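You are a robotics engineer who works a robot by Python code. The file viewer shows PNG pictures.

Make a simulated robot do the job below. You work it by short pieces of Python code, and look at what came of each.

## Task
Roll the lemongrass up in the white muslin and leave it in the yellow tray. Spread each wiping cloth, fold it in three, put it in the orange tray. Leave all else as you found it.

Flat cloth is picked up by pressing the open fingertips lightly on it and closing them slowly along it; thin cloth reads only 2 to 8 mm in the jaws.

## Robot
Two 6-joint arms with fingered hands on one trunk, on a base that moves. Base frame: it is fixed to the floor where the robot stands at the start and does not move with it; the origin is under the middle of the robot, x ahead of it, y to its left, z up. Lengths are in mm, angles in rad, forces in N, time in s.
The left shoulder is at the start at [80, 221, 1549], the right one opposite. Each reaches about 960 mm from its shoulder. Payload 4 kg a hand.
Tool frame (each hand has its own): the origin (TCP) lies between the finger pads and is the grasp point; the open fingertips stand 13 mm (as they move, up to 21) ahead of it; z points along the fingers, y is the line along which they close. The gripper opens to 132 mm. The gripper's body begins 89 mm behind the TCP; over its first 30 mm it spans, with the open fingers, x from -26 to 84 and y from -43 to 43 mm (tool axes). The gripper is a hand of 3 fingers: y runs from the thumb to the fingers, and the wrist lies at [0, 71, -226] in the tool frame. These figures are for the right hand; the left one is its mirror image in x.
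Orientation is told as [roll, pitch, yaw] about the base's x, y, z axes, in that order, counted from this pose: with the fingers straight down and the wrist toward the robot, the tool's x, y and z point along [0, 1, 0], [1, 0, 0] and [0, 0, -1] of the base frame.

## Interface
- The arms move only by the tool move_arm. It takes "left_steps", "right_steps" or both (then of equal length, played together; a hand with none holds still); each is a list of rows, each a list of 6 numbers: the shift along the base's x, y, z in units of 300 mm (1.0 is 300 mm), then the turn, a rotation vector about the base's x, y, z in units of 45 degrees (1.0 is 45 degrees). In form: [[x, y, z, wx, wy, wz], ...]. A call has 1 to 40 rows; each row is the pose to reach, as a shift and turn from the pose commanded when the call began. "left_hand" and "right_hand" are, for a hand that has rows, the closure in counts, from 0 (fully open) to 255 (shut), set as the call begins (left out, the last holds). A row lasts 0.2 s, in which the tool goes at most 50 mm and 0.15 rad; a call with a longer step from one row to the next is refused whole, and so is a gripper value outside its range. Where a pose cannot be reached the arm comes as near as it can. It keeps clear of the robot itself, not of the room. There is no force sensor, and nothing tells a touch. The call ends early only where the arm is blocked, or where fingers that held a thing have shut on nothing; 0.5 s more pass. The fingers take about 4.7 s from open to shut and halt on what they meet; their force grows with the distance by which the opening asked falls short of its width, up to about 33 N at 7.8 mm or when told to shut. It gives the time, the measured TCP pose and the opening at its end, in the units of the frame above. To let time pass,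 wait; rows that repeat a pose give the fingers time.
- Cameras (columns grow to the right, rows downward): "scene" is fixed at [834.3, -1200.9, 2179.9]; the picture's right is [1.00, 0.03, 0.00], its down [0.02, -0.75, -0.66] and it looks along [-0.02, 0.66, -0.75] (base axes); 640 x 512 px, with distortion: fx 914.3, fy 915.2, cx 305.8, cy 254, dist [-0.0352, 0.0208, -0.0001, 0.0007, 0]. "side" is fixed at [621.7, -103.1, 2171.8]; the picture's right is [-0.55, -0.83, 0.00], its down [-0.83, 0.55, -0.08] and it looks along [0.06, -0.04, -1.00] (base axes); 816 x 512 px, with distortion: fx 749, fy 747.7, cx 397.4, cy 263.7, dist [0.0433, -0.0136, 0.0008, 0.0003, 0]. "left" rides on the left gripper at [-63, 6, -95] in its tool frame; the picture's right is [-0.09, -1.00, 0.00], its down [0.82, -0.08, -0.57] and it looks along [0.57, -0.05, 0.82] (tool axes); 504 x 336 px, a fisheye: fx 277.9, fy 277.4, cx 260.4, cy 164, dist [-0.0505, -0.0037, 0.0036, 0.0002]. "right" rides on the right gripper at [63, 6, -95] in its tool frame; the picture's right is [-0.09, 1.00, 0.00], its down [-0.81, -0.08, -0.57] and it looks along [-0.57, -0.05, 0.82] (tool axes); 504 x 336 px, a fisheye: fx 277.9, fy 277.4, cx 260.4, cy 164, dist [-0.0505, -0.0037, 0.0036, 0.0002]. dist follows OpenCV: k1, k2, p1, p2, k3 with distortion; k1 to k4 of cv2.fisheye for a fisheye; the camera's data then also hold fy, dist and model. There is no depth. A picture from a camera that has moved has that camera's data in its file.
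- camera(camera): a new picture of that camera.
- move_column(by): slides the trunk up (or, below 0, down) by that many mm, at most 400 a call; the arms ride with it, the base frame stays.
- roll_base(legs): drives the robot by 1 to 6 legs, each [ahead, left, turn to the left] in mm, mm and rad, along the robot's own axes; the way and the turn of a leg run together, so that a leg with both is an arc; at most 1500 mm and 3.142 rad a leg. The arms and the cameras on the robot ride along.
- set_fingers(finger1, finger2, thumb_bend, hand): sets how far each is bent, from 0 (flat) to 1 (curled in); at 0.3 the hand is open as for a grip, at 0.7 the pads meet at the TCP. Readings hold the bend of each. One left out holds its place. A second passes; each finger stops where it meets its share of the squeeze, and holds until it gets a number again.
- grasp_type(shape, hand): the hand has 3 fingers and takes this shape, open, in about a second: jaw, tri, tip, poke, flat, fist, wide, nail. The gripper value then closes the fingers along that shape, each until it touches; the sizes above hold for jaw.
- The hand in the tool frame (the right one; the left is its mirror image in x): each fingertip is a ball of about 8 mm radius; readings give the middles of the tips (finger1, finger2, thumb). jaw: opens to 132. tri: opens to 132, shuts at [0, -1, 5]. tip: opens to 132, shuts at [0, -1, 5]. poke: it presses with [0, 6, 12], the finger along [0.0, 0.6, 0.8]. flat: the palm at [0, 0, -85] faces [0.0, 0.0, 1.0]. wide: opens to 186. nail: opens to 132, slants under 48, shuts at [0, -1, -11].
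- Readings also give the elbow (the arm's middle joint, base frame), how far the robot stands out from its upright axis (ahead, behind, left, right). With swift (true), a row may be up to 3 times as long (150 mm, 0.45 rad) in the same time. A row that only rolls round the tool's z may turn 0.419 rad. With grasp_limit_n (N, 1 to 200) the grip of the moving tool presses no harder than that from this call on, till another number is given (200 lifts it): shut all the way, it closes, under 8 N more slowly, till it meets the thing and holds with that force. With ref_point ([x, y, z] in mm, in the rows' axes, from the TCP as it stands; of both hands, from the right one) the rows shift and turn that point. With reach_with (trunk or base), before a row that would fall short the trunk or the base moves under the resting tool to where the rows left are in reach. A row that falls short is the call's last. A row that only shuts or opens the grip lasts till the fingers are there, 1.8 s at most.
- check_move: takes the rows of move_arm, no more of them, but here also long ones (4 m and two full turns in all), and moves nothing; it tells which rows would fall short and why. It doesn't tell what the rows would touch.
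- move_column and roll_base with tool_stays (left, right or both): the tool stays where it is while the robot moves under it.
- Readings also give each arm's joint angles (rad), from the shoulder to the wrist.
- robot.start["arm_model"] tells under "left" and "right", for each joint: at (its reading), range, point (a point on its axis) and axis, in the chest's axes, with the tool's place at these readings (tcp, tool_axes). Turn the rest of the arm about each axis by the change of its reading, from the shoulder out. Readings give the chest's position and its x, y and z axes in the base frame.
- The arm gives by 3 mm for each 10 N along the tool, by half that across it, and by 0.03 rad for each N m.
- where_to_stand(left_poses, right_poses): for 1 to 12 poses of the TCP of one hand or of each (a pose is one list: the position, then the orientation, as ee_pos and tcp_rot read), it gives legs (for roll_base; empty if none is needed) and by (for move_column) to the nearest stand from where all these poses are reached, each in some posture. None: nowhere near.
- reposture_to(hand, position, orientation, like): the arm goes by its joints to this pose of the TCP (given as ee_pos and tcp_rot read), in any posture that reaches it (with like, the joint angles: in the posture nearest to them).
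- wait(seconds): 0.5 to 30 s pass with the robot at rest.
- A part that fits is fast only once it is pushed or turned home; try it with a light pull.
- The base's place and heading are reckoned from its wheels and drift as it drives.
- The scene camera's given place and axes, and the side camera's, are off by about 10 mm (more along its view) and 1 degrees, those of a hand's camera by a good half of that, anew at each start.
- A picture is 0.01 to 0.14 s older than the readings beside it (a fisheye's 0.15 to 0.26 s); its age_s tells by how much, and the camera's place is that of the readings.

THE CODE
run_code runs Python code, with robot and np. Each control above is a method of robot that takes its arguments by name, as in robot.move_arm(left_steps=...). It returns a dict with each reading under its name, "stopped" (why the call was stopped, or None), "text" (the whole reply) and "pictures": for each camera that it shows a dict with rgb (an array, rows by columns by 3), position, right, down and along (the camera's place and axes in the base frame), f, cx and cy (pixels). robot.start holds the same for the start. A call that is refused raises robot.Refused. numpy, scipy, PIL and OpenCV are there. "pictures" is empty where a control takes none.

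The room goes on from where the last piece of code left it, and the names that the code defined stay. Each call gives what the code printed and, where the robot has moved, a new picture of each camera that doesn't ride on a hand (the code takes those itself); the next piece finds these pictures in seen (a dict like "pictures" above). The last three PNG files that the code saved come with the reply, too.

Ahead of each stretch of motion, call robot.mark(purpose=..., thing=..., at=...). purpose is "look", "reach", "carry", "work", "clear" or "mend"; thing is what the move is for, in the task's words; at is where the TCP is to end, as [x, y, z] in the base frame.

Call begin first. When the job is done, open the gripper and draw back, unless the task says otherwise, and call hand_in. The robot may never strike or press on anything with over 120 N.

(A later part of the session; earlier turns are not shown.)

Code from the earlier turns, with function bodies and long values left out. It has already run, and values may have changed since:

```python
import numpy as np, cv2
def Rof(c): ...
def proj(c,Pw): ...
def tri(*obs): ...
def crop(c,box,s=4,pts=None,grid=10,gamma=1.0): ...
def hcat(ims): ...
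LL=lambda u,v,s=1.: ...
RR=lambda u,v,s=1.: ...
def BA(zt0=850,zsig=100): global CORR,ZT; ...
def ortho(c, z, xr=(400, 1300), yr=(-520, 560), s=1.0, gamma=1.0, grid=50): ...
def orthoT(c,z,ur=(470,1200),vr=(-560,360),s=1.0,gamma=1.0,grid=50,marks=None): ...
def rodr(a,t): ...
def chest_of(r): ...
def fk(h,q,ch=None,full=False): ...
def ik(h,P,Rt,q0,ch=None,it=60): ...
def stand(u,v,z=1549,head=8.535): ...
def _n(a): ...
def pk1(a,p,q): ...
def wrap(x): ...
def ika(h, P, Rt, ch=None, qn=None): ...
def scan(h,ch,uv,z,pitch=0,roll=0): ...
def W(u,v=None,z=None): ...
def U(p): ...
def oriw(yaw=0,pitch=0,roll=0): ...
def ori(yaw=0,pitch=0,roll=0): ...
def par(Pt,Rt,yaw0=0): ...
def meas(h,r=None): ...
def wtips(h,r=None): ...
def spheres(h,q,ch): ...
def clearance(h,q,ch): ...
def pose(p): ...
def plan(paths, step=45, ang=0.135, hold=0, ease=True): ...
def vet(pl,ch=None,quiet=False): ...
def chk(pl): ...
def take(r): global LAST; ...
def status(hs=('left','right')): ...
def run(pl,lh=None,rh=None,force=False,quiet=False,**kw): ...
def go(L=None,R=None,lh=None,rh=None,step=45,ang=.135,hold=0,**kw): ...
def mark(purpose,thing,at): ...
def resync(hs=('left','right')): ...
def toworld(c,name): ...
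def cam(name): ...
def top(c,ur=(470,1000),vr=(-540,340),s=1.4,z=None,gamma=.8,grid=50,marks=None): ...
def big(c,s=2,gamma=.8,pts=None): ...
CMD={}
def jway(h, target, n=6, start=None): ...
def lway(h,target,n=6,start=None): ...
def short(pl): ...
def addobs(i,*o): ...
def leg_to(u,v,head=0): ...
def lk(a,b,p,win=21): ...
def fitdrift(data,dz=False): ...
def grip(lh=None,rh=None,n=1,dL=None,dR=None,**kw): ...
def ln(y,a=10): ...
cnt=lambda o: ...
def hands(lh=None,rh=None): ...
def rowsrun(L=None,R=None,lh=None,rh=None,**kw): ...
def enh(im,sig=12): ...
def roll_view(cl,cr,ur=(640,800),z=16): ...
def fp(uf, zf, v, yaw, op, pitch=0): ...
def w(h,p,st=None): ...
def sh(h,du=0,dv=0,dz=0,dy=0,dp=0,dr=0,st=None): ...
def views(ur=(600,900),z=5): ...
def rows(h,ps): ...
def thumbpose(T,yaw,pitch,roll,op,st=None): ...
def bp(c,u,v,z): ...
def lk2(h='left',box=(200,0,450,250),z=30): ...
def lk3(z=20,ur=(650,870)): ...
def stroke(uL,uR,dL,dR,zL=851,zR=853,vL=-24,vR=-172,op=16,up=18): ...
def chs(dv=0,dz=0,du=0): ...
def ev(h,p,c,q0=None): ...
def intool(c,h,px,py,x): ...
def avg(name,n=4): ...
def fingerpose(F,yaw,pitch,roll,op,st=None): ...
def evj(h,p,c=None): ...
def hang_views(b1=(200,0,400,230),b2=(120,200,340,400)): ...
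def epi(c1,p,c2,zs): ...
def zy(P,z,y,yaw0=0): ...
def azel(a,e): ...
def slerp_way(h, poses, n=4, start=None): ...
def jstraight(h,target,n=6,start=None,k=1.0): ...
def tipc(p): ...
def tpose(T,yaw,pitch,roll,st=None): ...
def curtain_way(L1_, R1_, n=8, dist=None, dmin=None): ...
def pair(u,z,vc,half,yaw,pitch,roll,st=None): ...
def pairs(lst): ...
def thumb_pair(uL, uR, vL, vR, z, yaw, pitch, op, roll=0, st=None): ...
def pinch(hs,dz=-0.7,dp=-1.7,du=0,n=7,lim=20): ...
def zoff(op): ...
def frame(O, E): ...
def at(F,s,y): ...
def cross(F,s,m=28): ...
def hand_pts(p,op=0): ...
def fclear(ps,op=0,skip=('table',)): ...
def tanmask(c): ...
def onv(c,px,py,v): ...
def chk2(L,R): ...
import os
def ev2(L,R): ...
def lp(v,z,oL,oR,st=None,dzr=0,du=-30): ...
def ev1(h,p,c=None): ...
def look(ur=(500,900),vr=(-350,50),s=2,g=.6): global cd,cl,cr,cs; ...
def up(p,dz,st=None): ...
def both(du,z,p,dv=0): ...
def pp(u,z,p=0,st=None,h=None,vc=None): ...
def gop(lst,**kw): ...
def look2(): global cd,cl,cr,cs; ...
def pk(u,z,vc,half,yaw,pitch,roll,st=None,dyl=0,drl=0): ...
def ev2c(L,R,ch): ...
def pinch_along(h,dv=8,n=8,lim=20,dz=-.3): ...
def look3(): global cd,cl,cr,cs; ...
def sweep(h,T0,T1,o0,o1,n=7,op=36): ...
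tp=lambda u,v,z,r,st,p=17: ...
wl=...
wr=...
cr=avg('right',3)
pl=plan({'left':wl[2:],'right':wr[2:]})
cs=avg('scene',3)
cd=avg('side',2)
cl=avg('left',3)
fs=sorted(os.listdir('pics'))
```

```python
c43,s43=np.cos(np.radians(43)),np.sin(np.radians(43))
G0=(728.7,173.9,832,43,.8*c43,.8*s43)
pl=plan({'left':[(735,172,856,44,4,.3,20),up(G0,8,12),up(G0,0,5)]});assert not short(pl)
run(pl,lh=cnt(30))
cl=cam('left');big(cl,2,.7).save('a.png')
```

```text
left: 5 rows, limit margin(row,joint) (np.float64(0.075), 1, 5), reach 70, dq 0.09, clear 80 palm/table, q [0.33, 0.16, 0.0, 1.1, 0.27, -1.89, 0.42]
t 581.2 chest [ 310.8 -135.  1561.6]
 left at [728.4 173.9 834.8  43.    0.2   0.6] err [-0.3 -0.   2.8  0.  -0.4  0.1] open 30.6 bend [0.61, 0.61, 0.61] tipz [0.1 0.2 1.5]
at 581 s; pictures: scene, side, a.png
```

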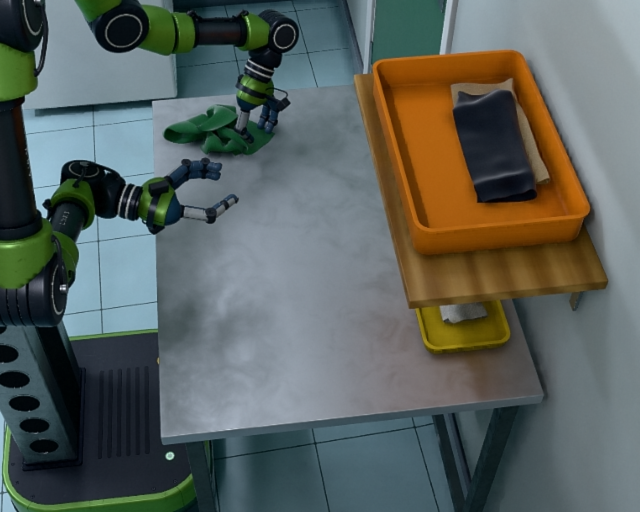

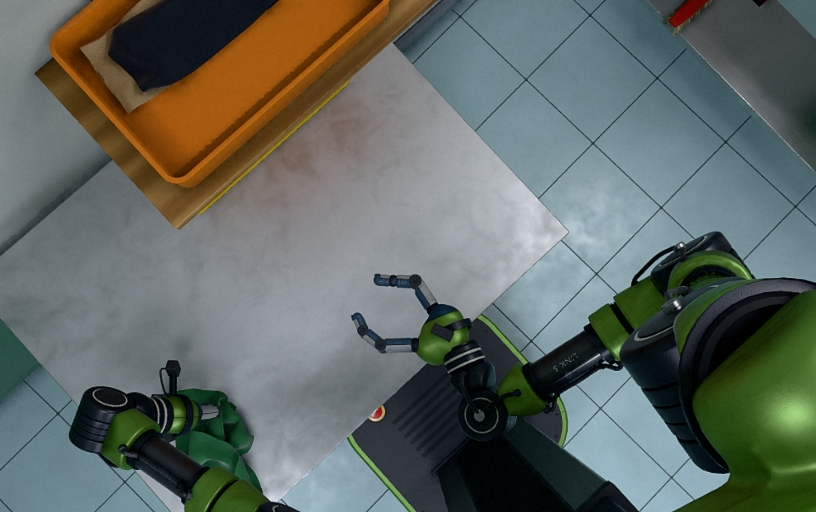

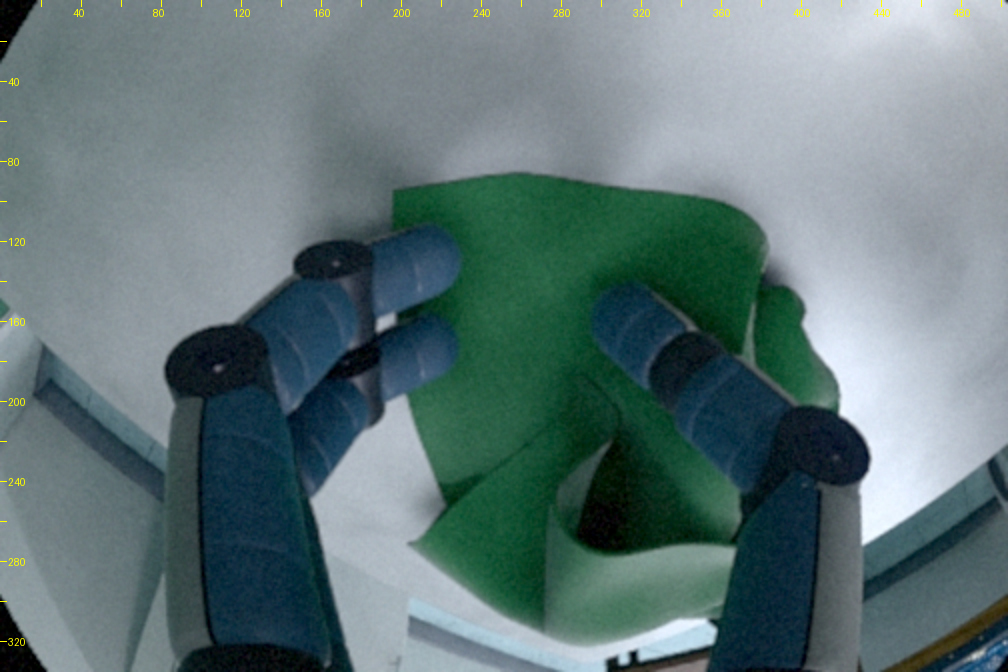

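```python
a=CMD['left']+np.r_[0,0,-.9,0,1.3*c43,1.3*s43]
run({'left':np.array([a]*8)},lh=255,grasp_limit_n=22)
cl=cam('left');big(cl,2,.7).save('a.png')
```

```text
left: 8 rows, limit margin(row,joint) (np.float64(0.132), 0, 5), reach 72, dq 0.00, clear 79 palm/table, q [0.33, 0.15, 0.0, 1.12, 0.27, -1.87, 0.43]
t 583.3 chest [ 310.3 -135.2 1561.4]
 left at [729.8 174.3 835.9  43.    1.4   1.5] err [ 1.1  0.4  4.8  0.  -0.1  0. ] open 0.0 bend [0.71, 0.7, 0.7] tipz [-0.4 -0.3  0.4]
at 583 s; pictures: scene, side, a.png
```

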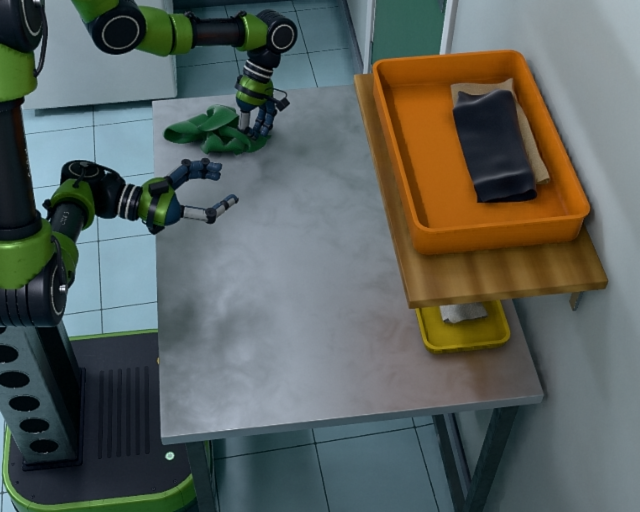

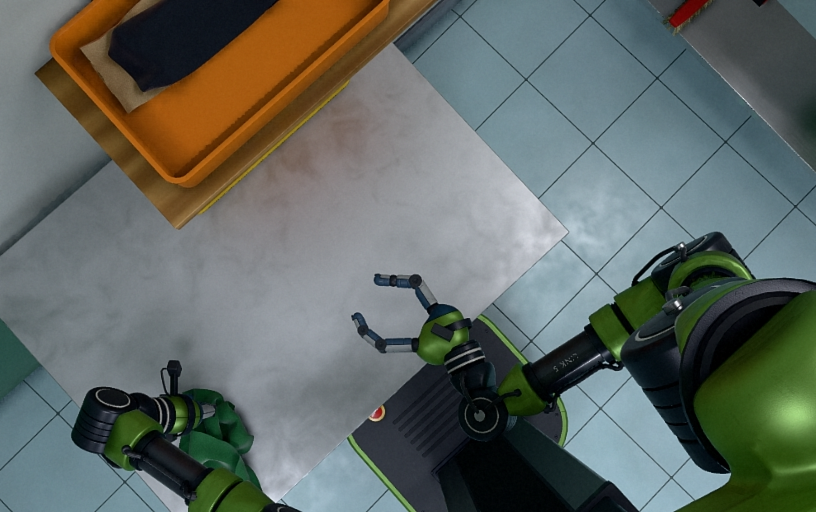

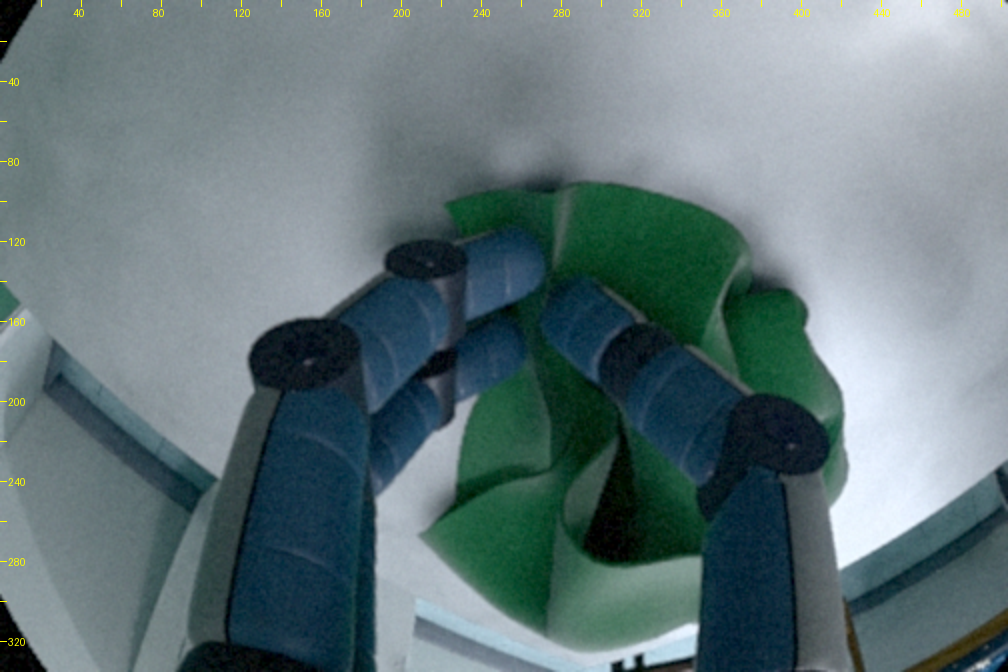

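```python
HG=(775,-5,1250,-157,5,-45)
s1=sh('left',0,-3,30,-3,7,-2,14)
w=jstraight('left',HG,n=8,start=s1[:6],k=.7)
for p in w:print(np.round(p),evj('left',np.array(p)))
pl=plan({'left':[s1]+w},step=32,ang=.14);print(vet(pl),short(pl))
```

```text
[751. 148. 910.  22.  24. -10.] 0.09/5
[768. 123. 962.   2.  34. -22.] 0.13/5
[ 779.   98. 1015.  -22.   39.  -36.] 0.18/5
[ 784.   73. 1068.  -49.   36.  -49.] 0.23/5
[ 783.   49. 1118.  -77.   28.  -58.] 0.27/5
[ 780.   28. 1165. -106.   16.  -60.] 0.30/5
[ 777.   10. 1208. -133.    8.  -55.] 0.30/3
[ 775.   -5. 1250. -157.    5.  -45.] 0.19/3
left: 28 rows, limit margin(row,joint) (np.float64(0.078), 2, 5), reach 90, dq 0.12, clear 92 palm/table, q [0.15, 0.05, 0.0, 2.38, 0.46, -1.69, -2.38]
True False
at 583 s; pictures: scene, side
```

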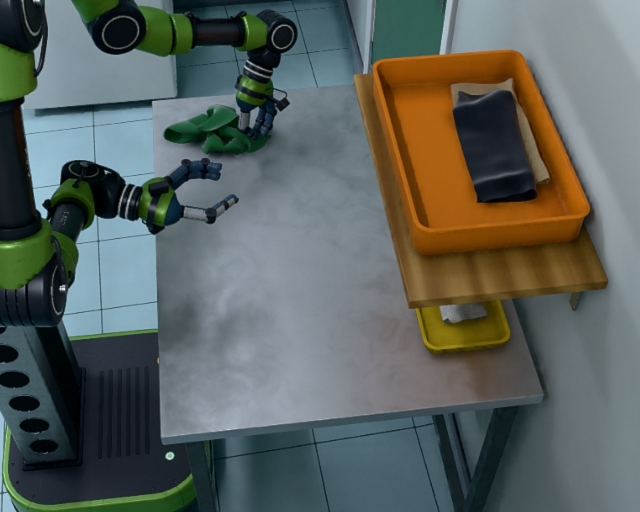

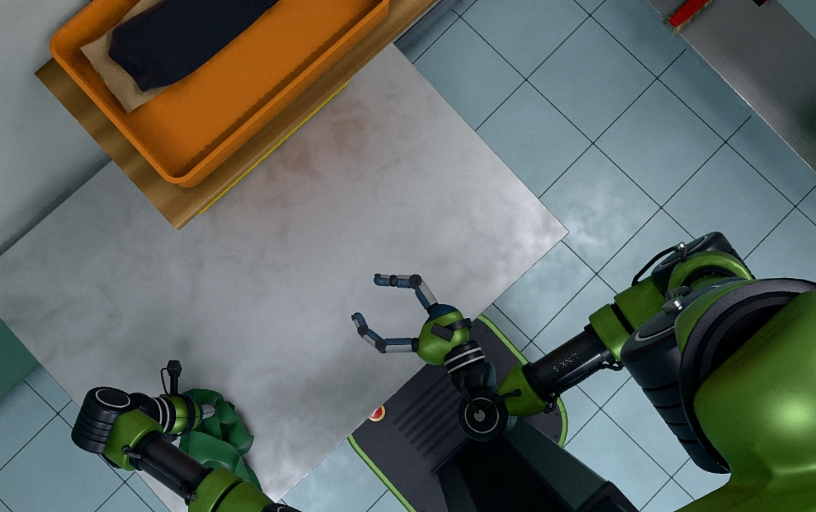

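```python
mark('work','green wiping cloth (spread)',HG);run(pl)
def look4(box=(200,20,380,230)):
    global cs,cd,cl,cr
    cs=cam('scene');cd=cam('side');cl=cam('left');cr=cam('right')
    hcat([crop(cs,box,5,gamma=.7),crop(cd,(170,220,330,400),5,gamma=.7)]).save('a.png')
    big(cr,3,.7).save('b.png');big(cl,2,.7).save('c.png')
look4()
```

```text
left: 28 rows, limit margin(row,joint) (np.float64(0.078), 2, 5), reach 90, dq 0.12, clear 92 palm/table, q [0.15, 0.05, 0.0, 2.38, 0.46, -1.69, -2.38]
t 590.0 chest [ 311.3 -134.8 1561.4]
 left at [ 774.8   -5.4 1250.2 -156.8    5.   -45.4] err [-0.2 -0.4  0.2  0.2  0.  -0.4] open 0.0 bend [0.72, 0.71, 0.71] tipz [410.  425.9 416.6]
at 590 s; pictures: scene, side, a.png, b.png, c.png
```

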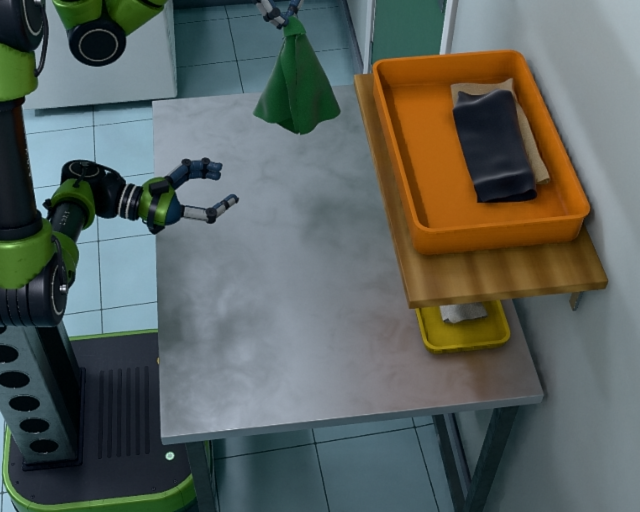

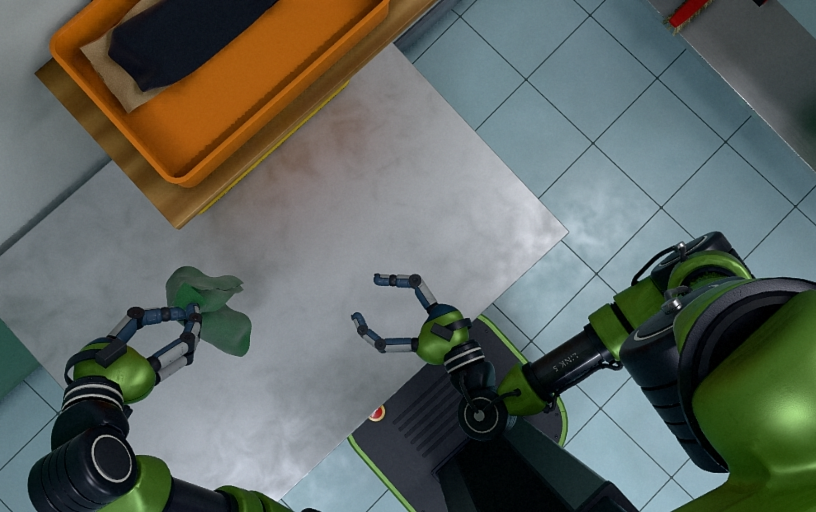

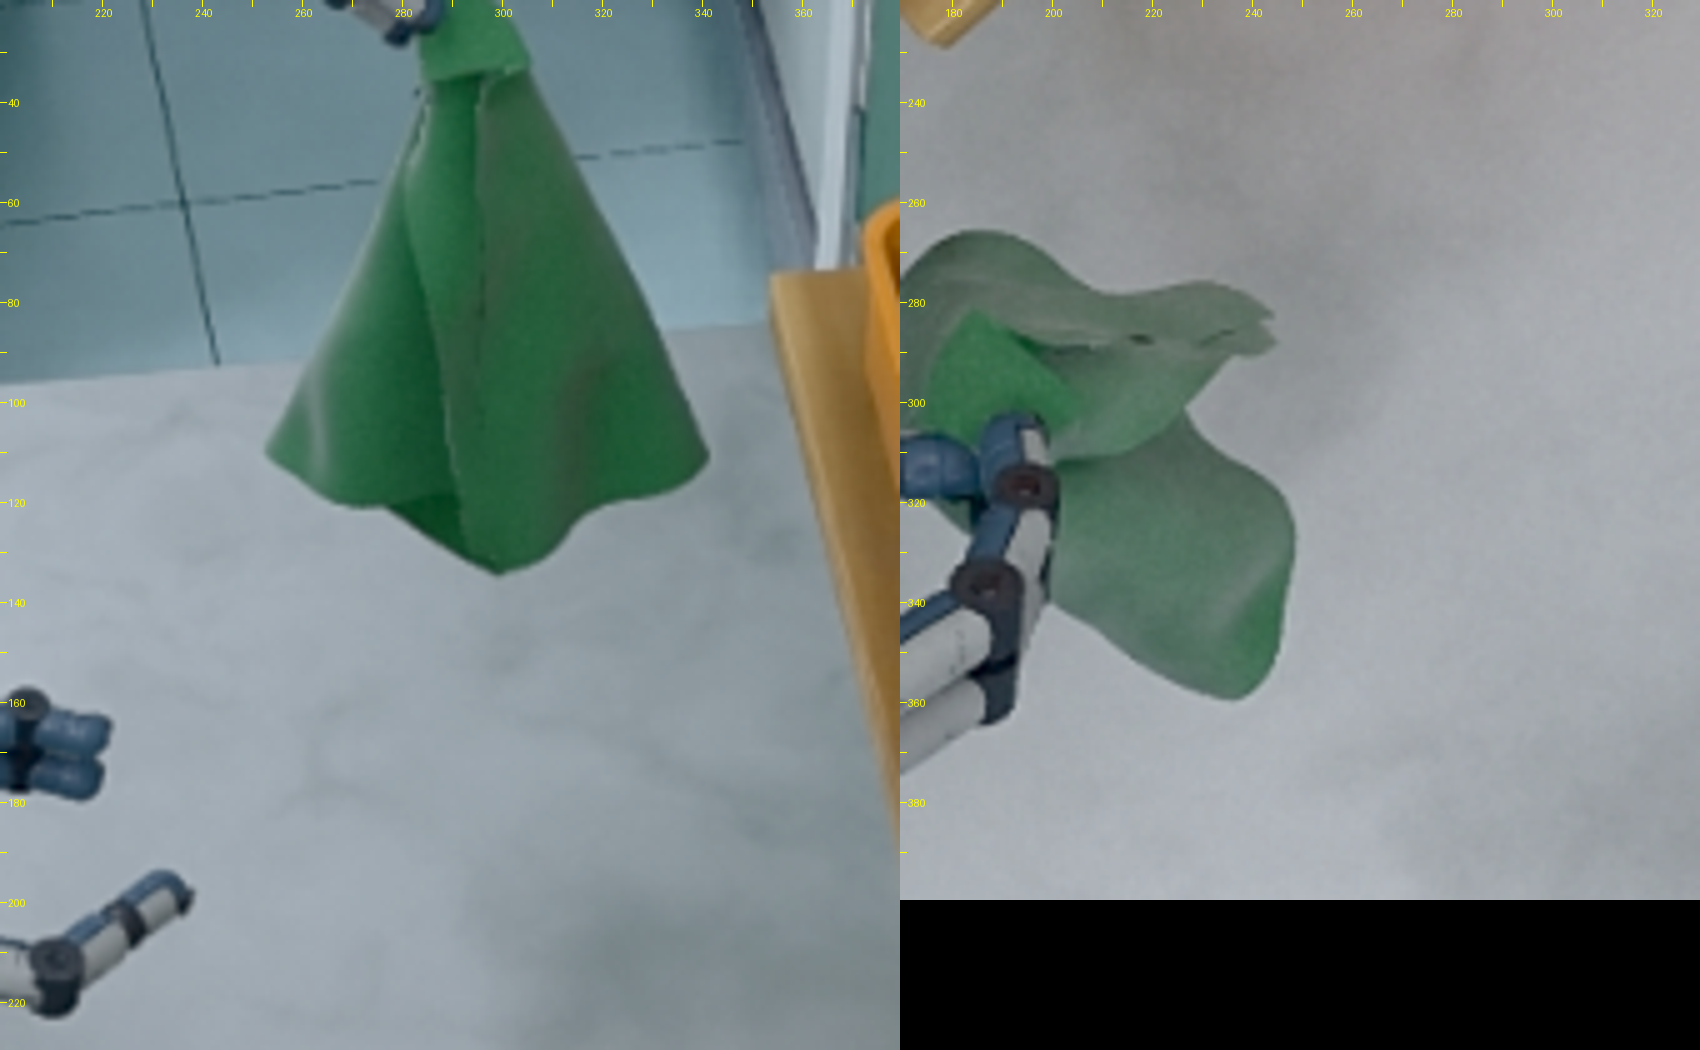

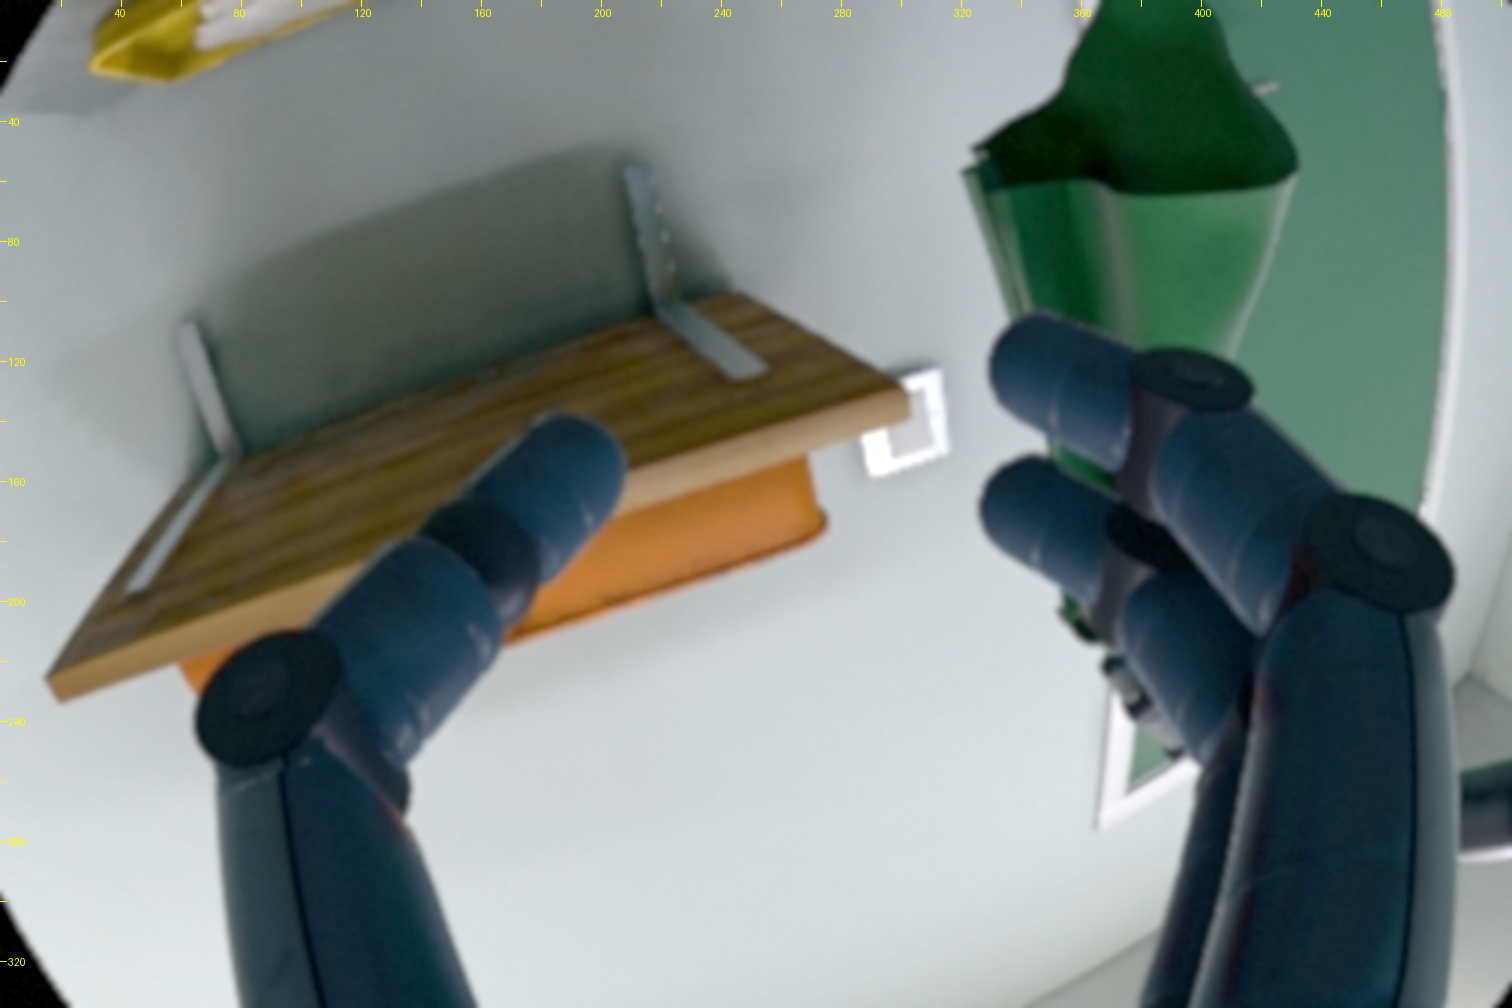

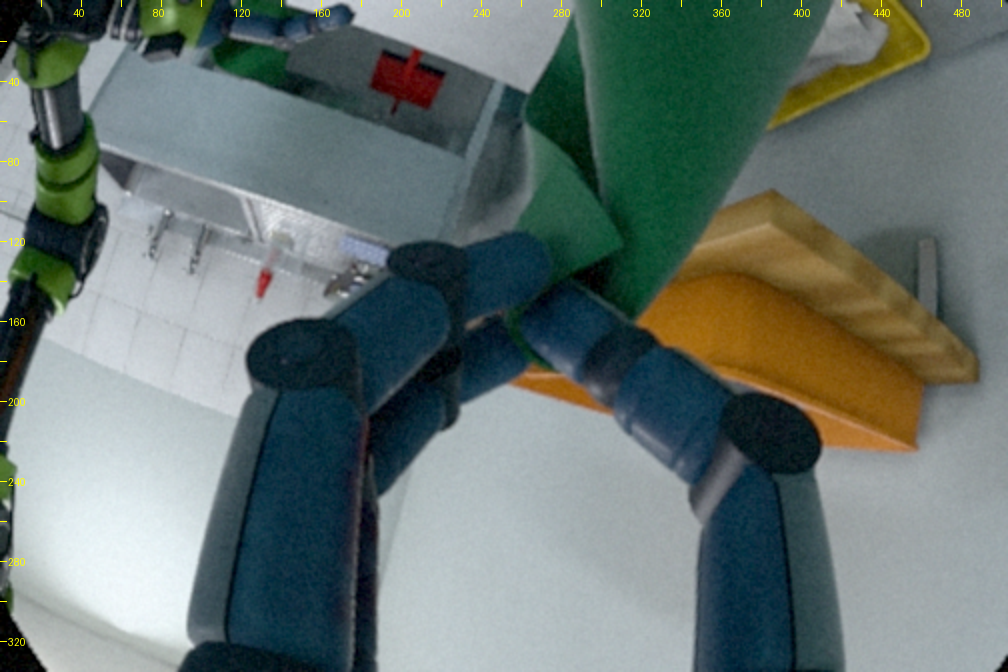

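```python
import time;time.sleep(2)
cs=avg('scene',3);cd=avg('side',3);cr=avg('right',3)
crop(cs,(240,0,360,150),8,gamma=.7).save('a.png');crop(cd,(155,250,275,370),9,gamma=.7).save('b.png');crop(cr,(300,0,450,120),9,gamma=.55).save('c.png')
```

```text
at 592 s; pictures: a.png, b.png, c.png
```

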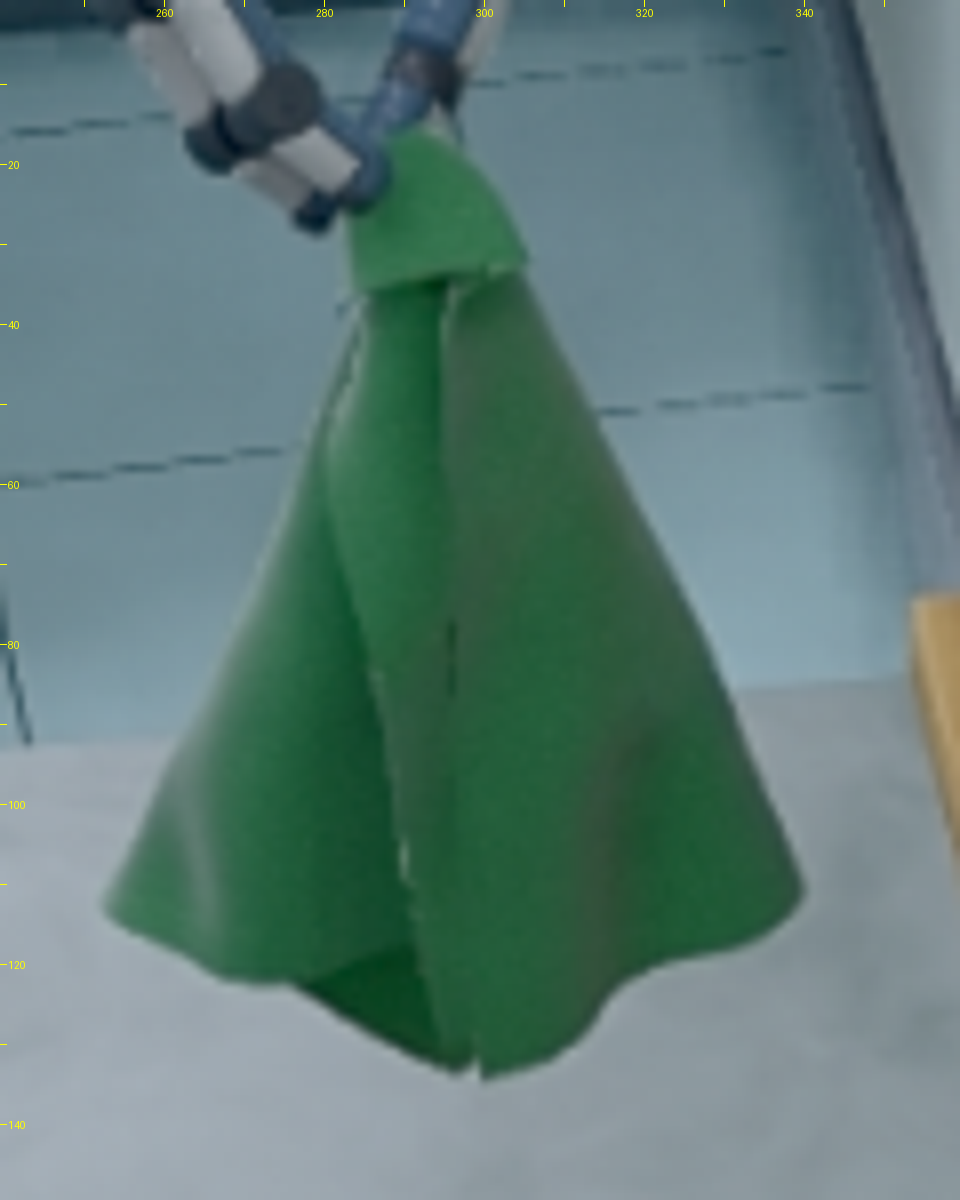

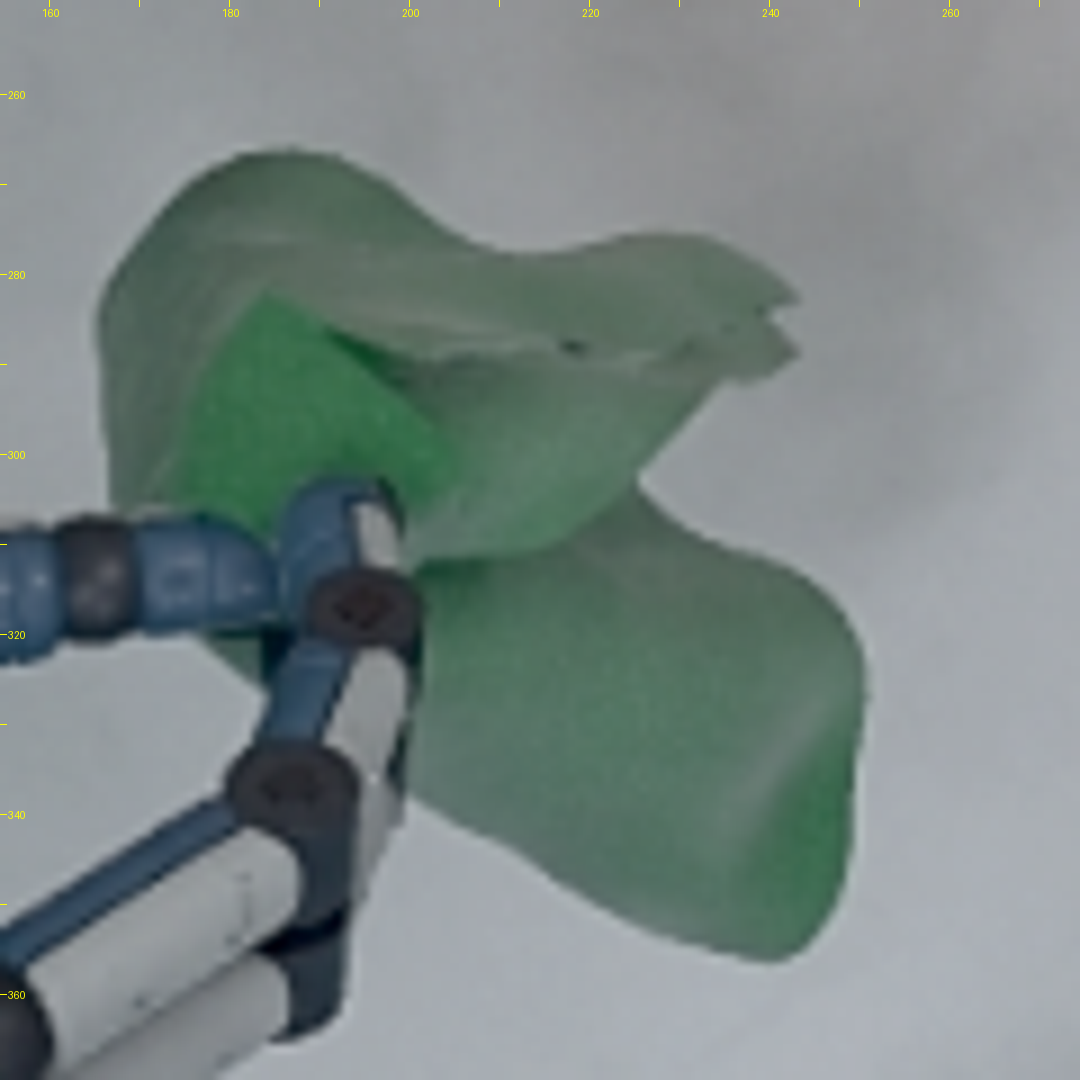

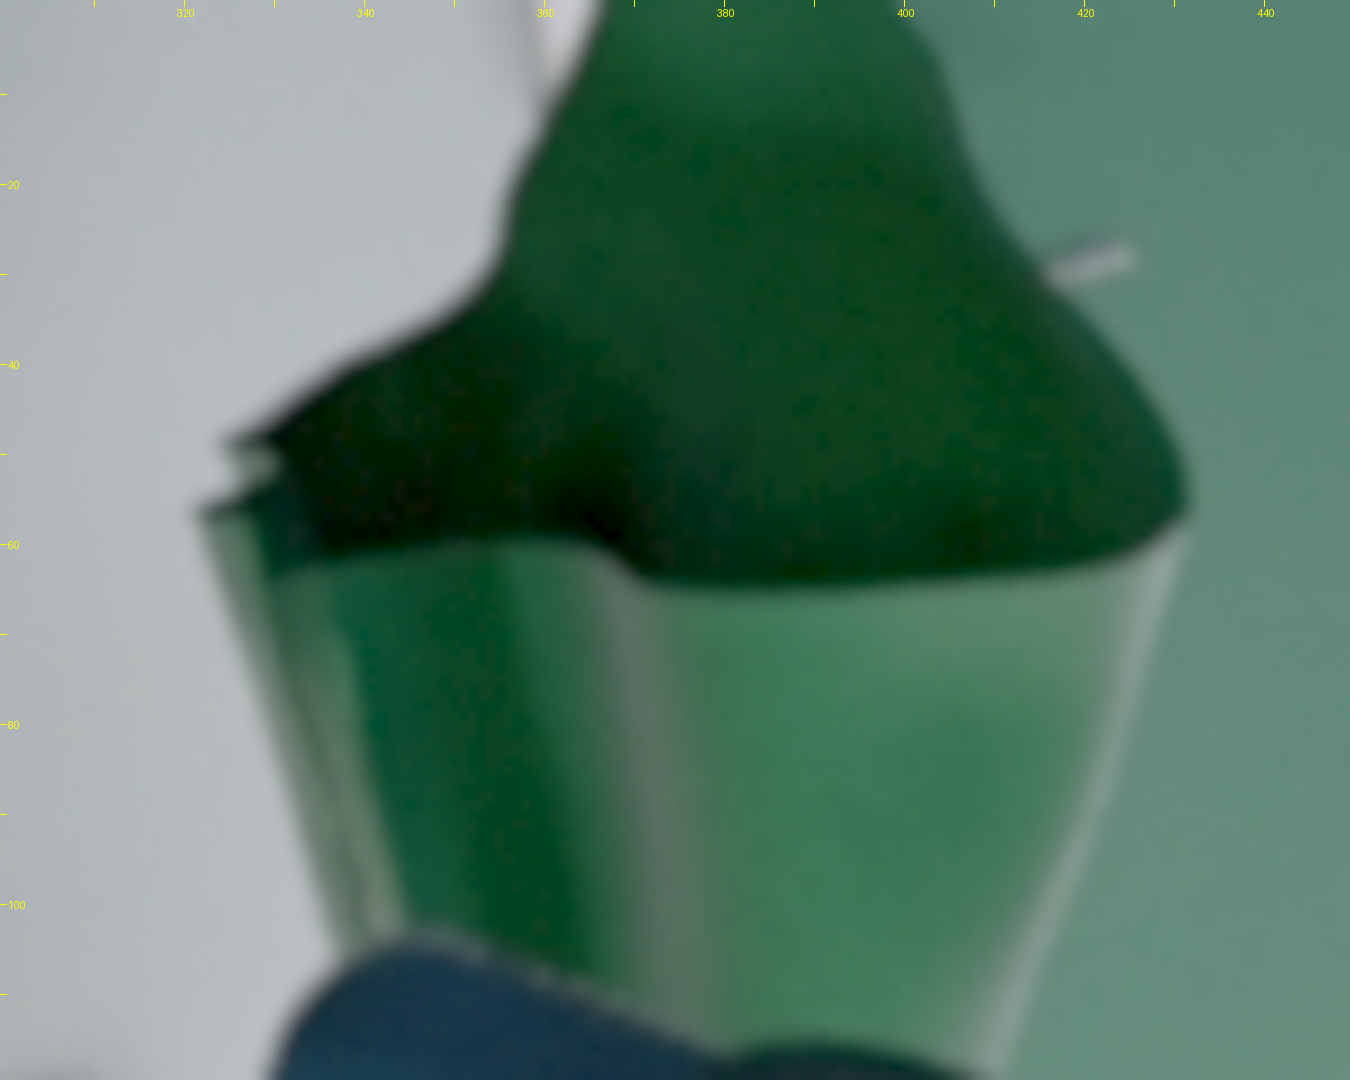

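```python
for nm,a,b in [('near',(cd,243.3,288.7),(cs,297,133.7)),('far',(cd,243.3,282.7),(cs,299.7,134.4))]:
    P,e=tri(a,b);print(nm,np.round(P),e,np.round(proj(cr,P[None])))
    for c in [(cr,324.5,49),(cr,321.3,56.7)]: print('   ',c[1:],*[np.round(x,1) for x in tri(a,b,c)])
print('left lobe',tri((cd,240,356),(cs,252.5,113)),tri((cd,240,356),(cs,252.5,113),(cr,431,57)))
print('far lobe',tri((cd,186,266),(cs,340,111)))
print('held corner',tri((cd,205.5,301),(cs,284,36)),'ridge end',tri((cd,184,282),(cs,305,32)),tipc(meas('left')))
```

```text
near [ 791.  -52. 1027.] [0.5, 0.5] [[334.  53.]]
    (324.5, 49) [ 792.9  -54.4 1024.5] [3.4 4.1 7. ]
    (321.3, 56.7) [ 792.4  -58.2 1030.8] [6.3 2.3 8.2]
far [ 796.  -59. 1031.] [0.5, 0.5] [[327.  58.]]
    (324.5, 49) [ 797.5  -56.8 1024.6] [1.  4.  3.3]
    (321.3, 56.7) [ 797.   -60.6 1030.9] [2.1 2.2 3.9]
left lobe (array([ 716.4,   20.2, 1023.8]), [1.2, 1.2]) (array([ 715.8,   17.1, 1030.2]), [2.3, 3.0, 1.7])
far lobe (array([ 875.3,  -12.4, 1038.2]), [2.2, 2.2])
held corner (array([ 774.4,  -32.6, 1233.8]), [1.5, 1.5]) ridge end (array([ 810.3,  -29. , 1236. ]), [1.2, 1.2]) [ 775.2   -8.9 1246.7]
at 592 s; pictures: none, as the robot has not moved
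```

```python
print('now x',np.round(oriw(*CMD['left'][3:6])[:,0],2),'cam',np.round(cl['position']))
for pos in [(790,-5,1250),(800,20,1230)]:
    for o in [(-170,30,-20),(-175,40,-10),(-180,40,0),(-180,50,0),(-180,50,10),(-195,45,0),(-195,45,-12),(-205,40,-18),(-180,60,15),(-195,55,10)]:
        print(pos,o,'x',np.round(oriw(*o)[:,0],2),ev1('left',pos+o))
```

```text
now x [ 0.4 -0.6  0.7] cam [ 735.  106. 1275.]
(790, -5, 1250) (-170, 30, -20) x [ 0.1 -0.9  0.4] (np.float64(0.02), 437, [-0.15, -0.19, 0.0, 2.55, -0.06, -1.14, -2.65])
(790, -5, 1250) (-175, 40, -10) x [ 0.  -1.   0.2] (np.float64(0.02), 436, [-0.31, -0.31, 0.0, 2.55, -0.36, -0.89, -2.64])
(790, -5, 1250) (-180, 40, 0) x [ 0. -1.  0.] (np.float64(0.04), 431, [-0.42, -0.28, 0.0, 2.53, -0.52, -0.95, -2.74])
(790, -5, 1250) (-180, 50, 0) x [ 0. -1.  0.] (np.float64(0.08), 418, [-0.46, -0.39, 0.0, 2.49, -0.78, -0.69, -2.49])
(790, -5, 1250) (-180, 50, 10) x [ 0.1 -1.  -0.1] (np.float64(0.11), 406, [-0.58, -0.35, 0.0, 2.45, -0.98, -0.81, -2.5])
(790, -5, 1250) (-195, 45, 0) x [-0.2 -1.  -0.2] (np.float64(-0.09), 431, [-0.36, -0.35, 0.0, 2.53, -0.29, -0.74, -3.09])
(790, -5, 1250) (-195, 45, -12) x [-0.3 -1.  -0. ] (np.float64(-0.03), 431, [-0.18, -0.39, 0.0, 2.53, 0.13, -0.64, 3.03])
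(790, -5, 1250) (-205, 40, -18) x [-0.4 -0.9 -0. ] (np.float64(0.04), 429, [-0.03, -0.33, 0.0, 2.52, 0.56, -0.82, 2.68])
(790, -5, 1250) (-180, 60, 15) x [ 0.1 -1.  -0.2] (np.float64(0.2), 377, [-0.64, -0.4, 0.0, 2.36, -1.41, -0.73, -2.16])
(790, -5, 1250) (-195, 55, 10) x [-0.1 -0.9 -0.3] (np.float64(0.11), 406, [-0.52, -0.42, 0.0, 2.45, -0.84, -0.58, -2.78])
(800, 20, 1230) (-170, 30, -20) x [ 0.1 -0.9  0.4] (np.float64(0.07), 420, [-0.04, -0.21, 0.0, 2.5, 0.05, -1.07, -2.74])
(800, 20, 1230) (-175, 40, -10) x [ 0.  -1.   0.2] (np.float64(0.07), 420, [-0.19, -0.33, 0.0, 2.5, -0.22, -0.79, -2.74])
(800, 20, 1230) (-180, 40, 0) x [ 0. -1.  0.] (np.float64(0.08), 417, [-0.3, -0.31, 0.0, 2.49, -0.41, -0.83, -2.81])
(800, 20, 1230) (-180, 50, 0) x [ 0. -1.  0.] (np.float64(0.12), 404, [-0.33, -0.42, 0.0, 2.45, -0.66, -0.56, -2.56])
(800, 20, 1230) (-180, 50, 10) x [ 0.1 -1.  -0.1] (np.float64(0.15), 394, [-0.45, -0.38, 0.0, 2.41, -0.93, -0.68, -2.5])
(800, 20, 1230) (-195, 45, 0) x [-0.2 -1.  -0.2] (np.float64(-0.05), 415, [-0.23, -0.38, 0.0, 2.48, -0.11, -0.64, 3.05])
(800, 20, 1230) (-195, 45, -12) x [-0.3 -1.  -0. ] (np.float64(0.09), 412, [-0.06, -0.4, 0.0, 2.47, 0.36, -0.6, 2.82])
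(800, 20, 1230) (-205, 40, -18) x [-0.4 -0.9 -0. ] (np.float64(0.11), 407, [0.09, -0.33, 0.0, 2.46, 0.73, -0.83, 2.53])
(800, 20, 1230) (-180, 60, 15) x [ 0.1 -1.  -0.2] (np.float64(0.24), 364, [-0.52, -0.44, 0.0, 2.32, -1.44, -0.6, -2.08])
(800, 20, 1230) (-195, 55, 10) x [-0.1 -0.9 -0.3] (np.float64(0.16), 392, [-0.38, -0.44, 0.0, 2.41, -0.72, -0.44, -2.85])
at 592 s; pictures: none, as the robot has not moved
```

```python
HG2=(790,5,1250,-178,52,12)
w=jstraight('left',HG2,n=4)
for p in w: print(np.round(p),chk2(p,CMD['right']))
pl=plan({'left':w},step=30,ang=.11);assert not short(pl)
mark('work','green wiping cloth (spread)',HG2);run(pl)
time.sleep(2)
def look5():
    global cs,cd,cl,cr
    cs=avg('scene',2);cd=avg('side',2);cr=avg('right',2);cl=cam('left')
    hcat([crop(cs,(230,0,370,170),6,gamma=.7),crop(cd,(140,230,290,380),6,gamma=.7)]).save('a.png')
    big(cr,3,.6).save('b.png');big(cl,2,.7).save('c.png')
look5()
```

```text
[ 779.   -3. 1250. -153.   15.  -31.] L 0.07/3 r421  R 0.34/5 r220 gap 173 clr 155
[ 782.   -0. 1250. -155.   25.  -14.] L 0.02/3 r437  R 0.34/5 r220 gap 173 clr 155
[ 786.    2. 1250. -163.   37.    1.] L 0.05/3 r428  R 0.34/5 r220 gap 200 clr 155
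[ 790.    5. 1250. -178.   52.   12.] L 0.13/3 r401  R 0.34/5 r220 gap 194 clr 155
left: 14 rows, limit margin(row,joint) (np.float64(0.019), 5, 3), reach 398, dq 0.14, clear 194 palm/o_front, q [-0.57, -0.37, 0.0, 2.44, -1.09, -0.79, -2.41]
t 595.6 chest [ 310.4 -134.9 1561.4]
 left at [ 789.4    5.2 1250.8 -177.9   51.8   12. ] err [-0.6  0.2  0.8  0.1 -0.2  0. ] open 0.0 bend [0.72, 0.71, 0.72] tipz [416.2 411.9 424.6]
at 598 s; pictures: scene, side, a.png, b.png, c.png
```

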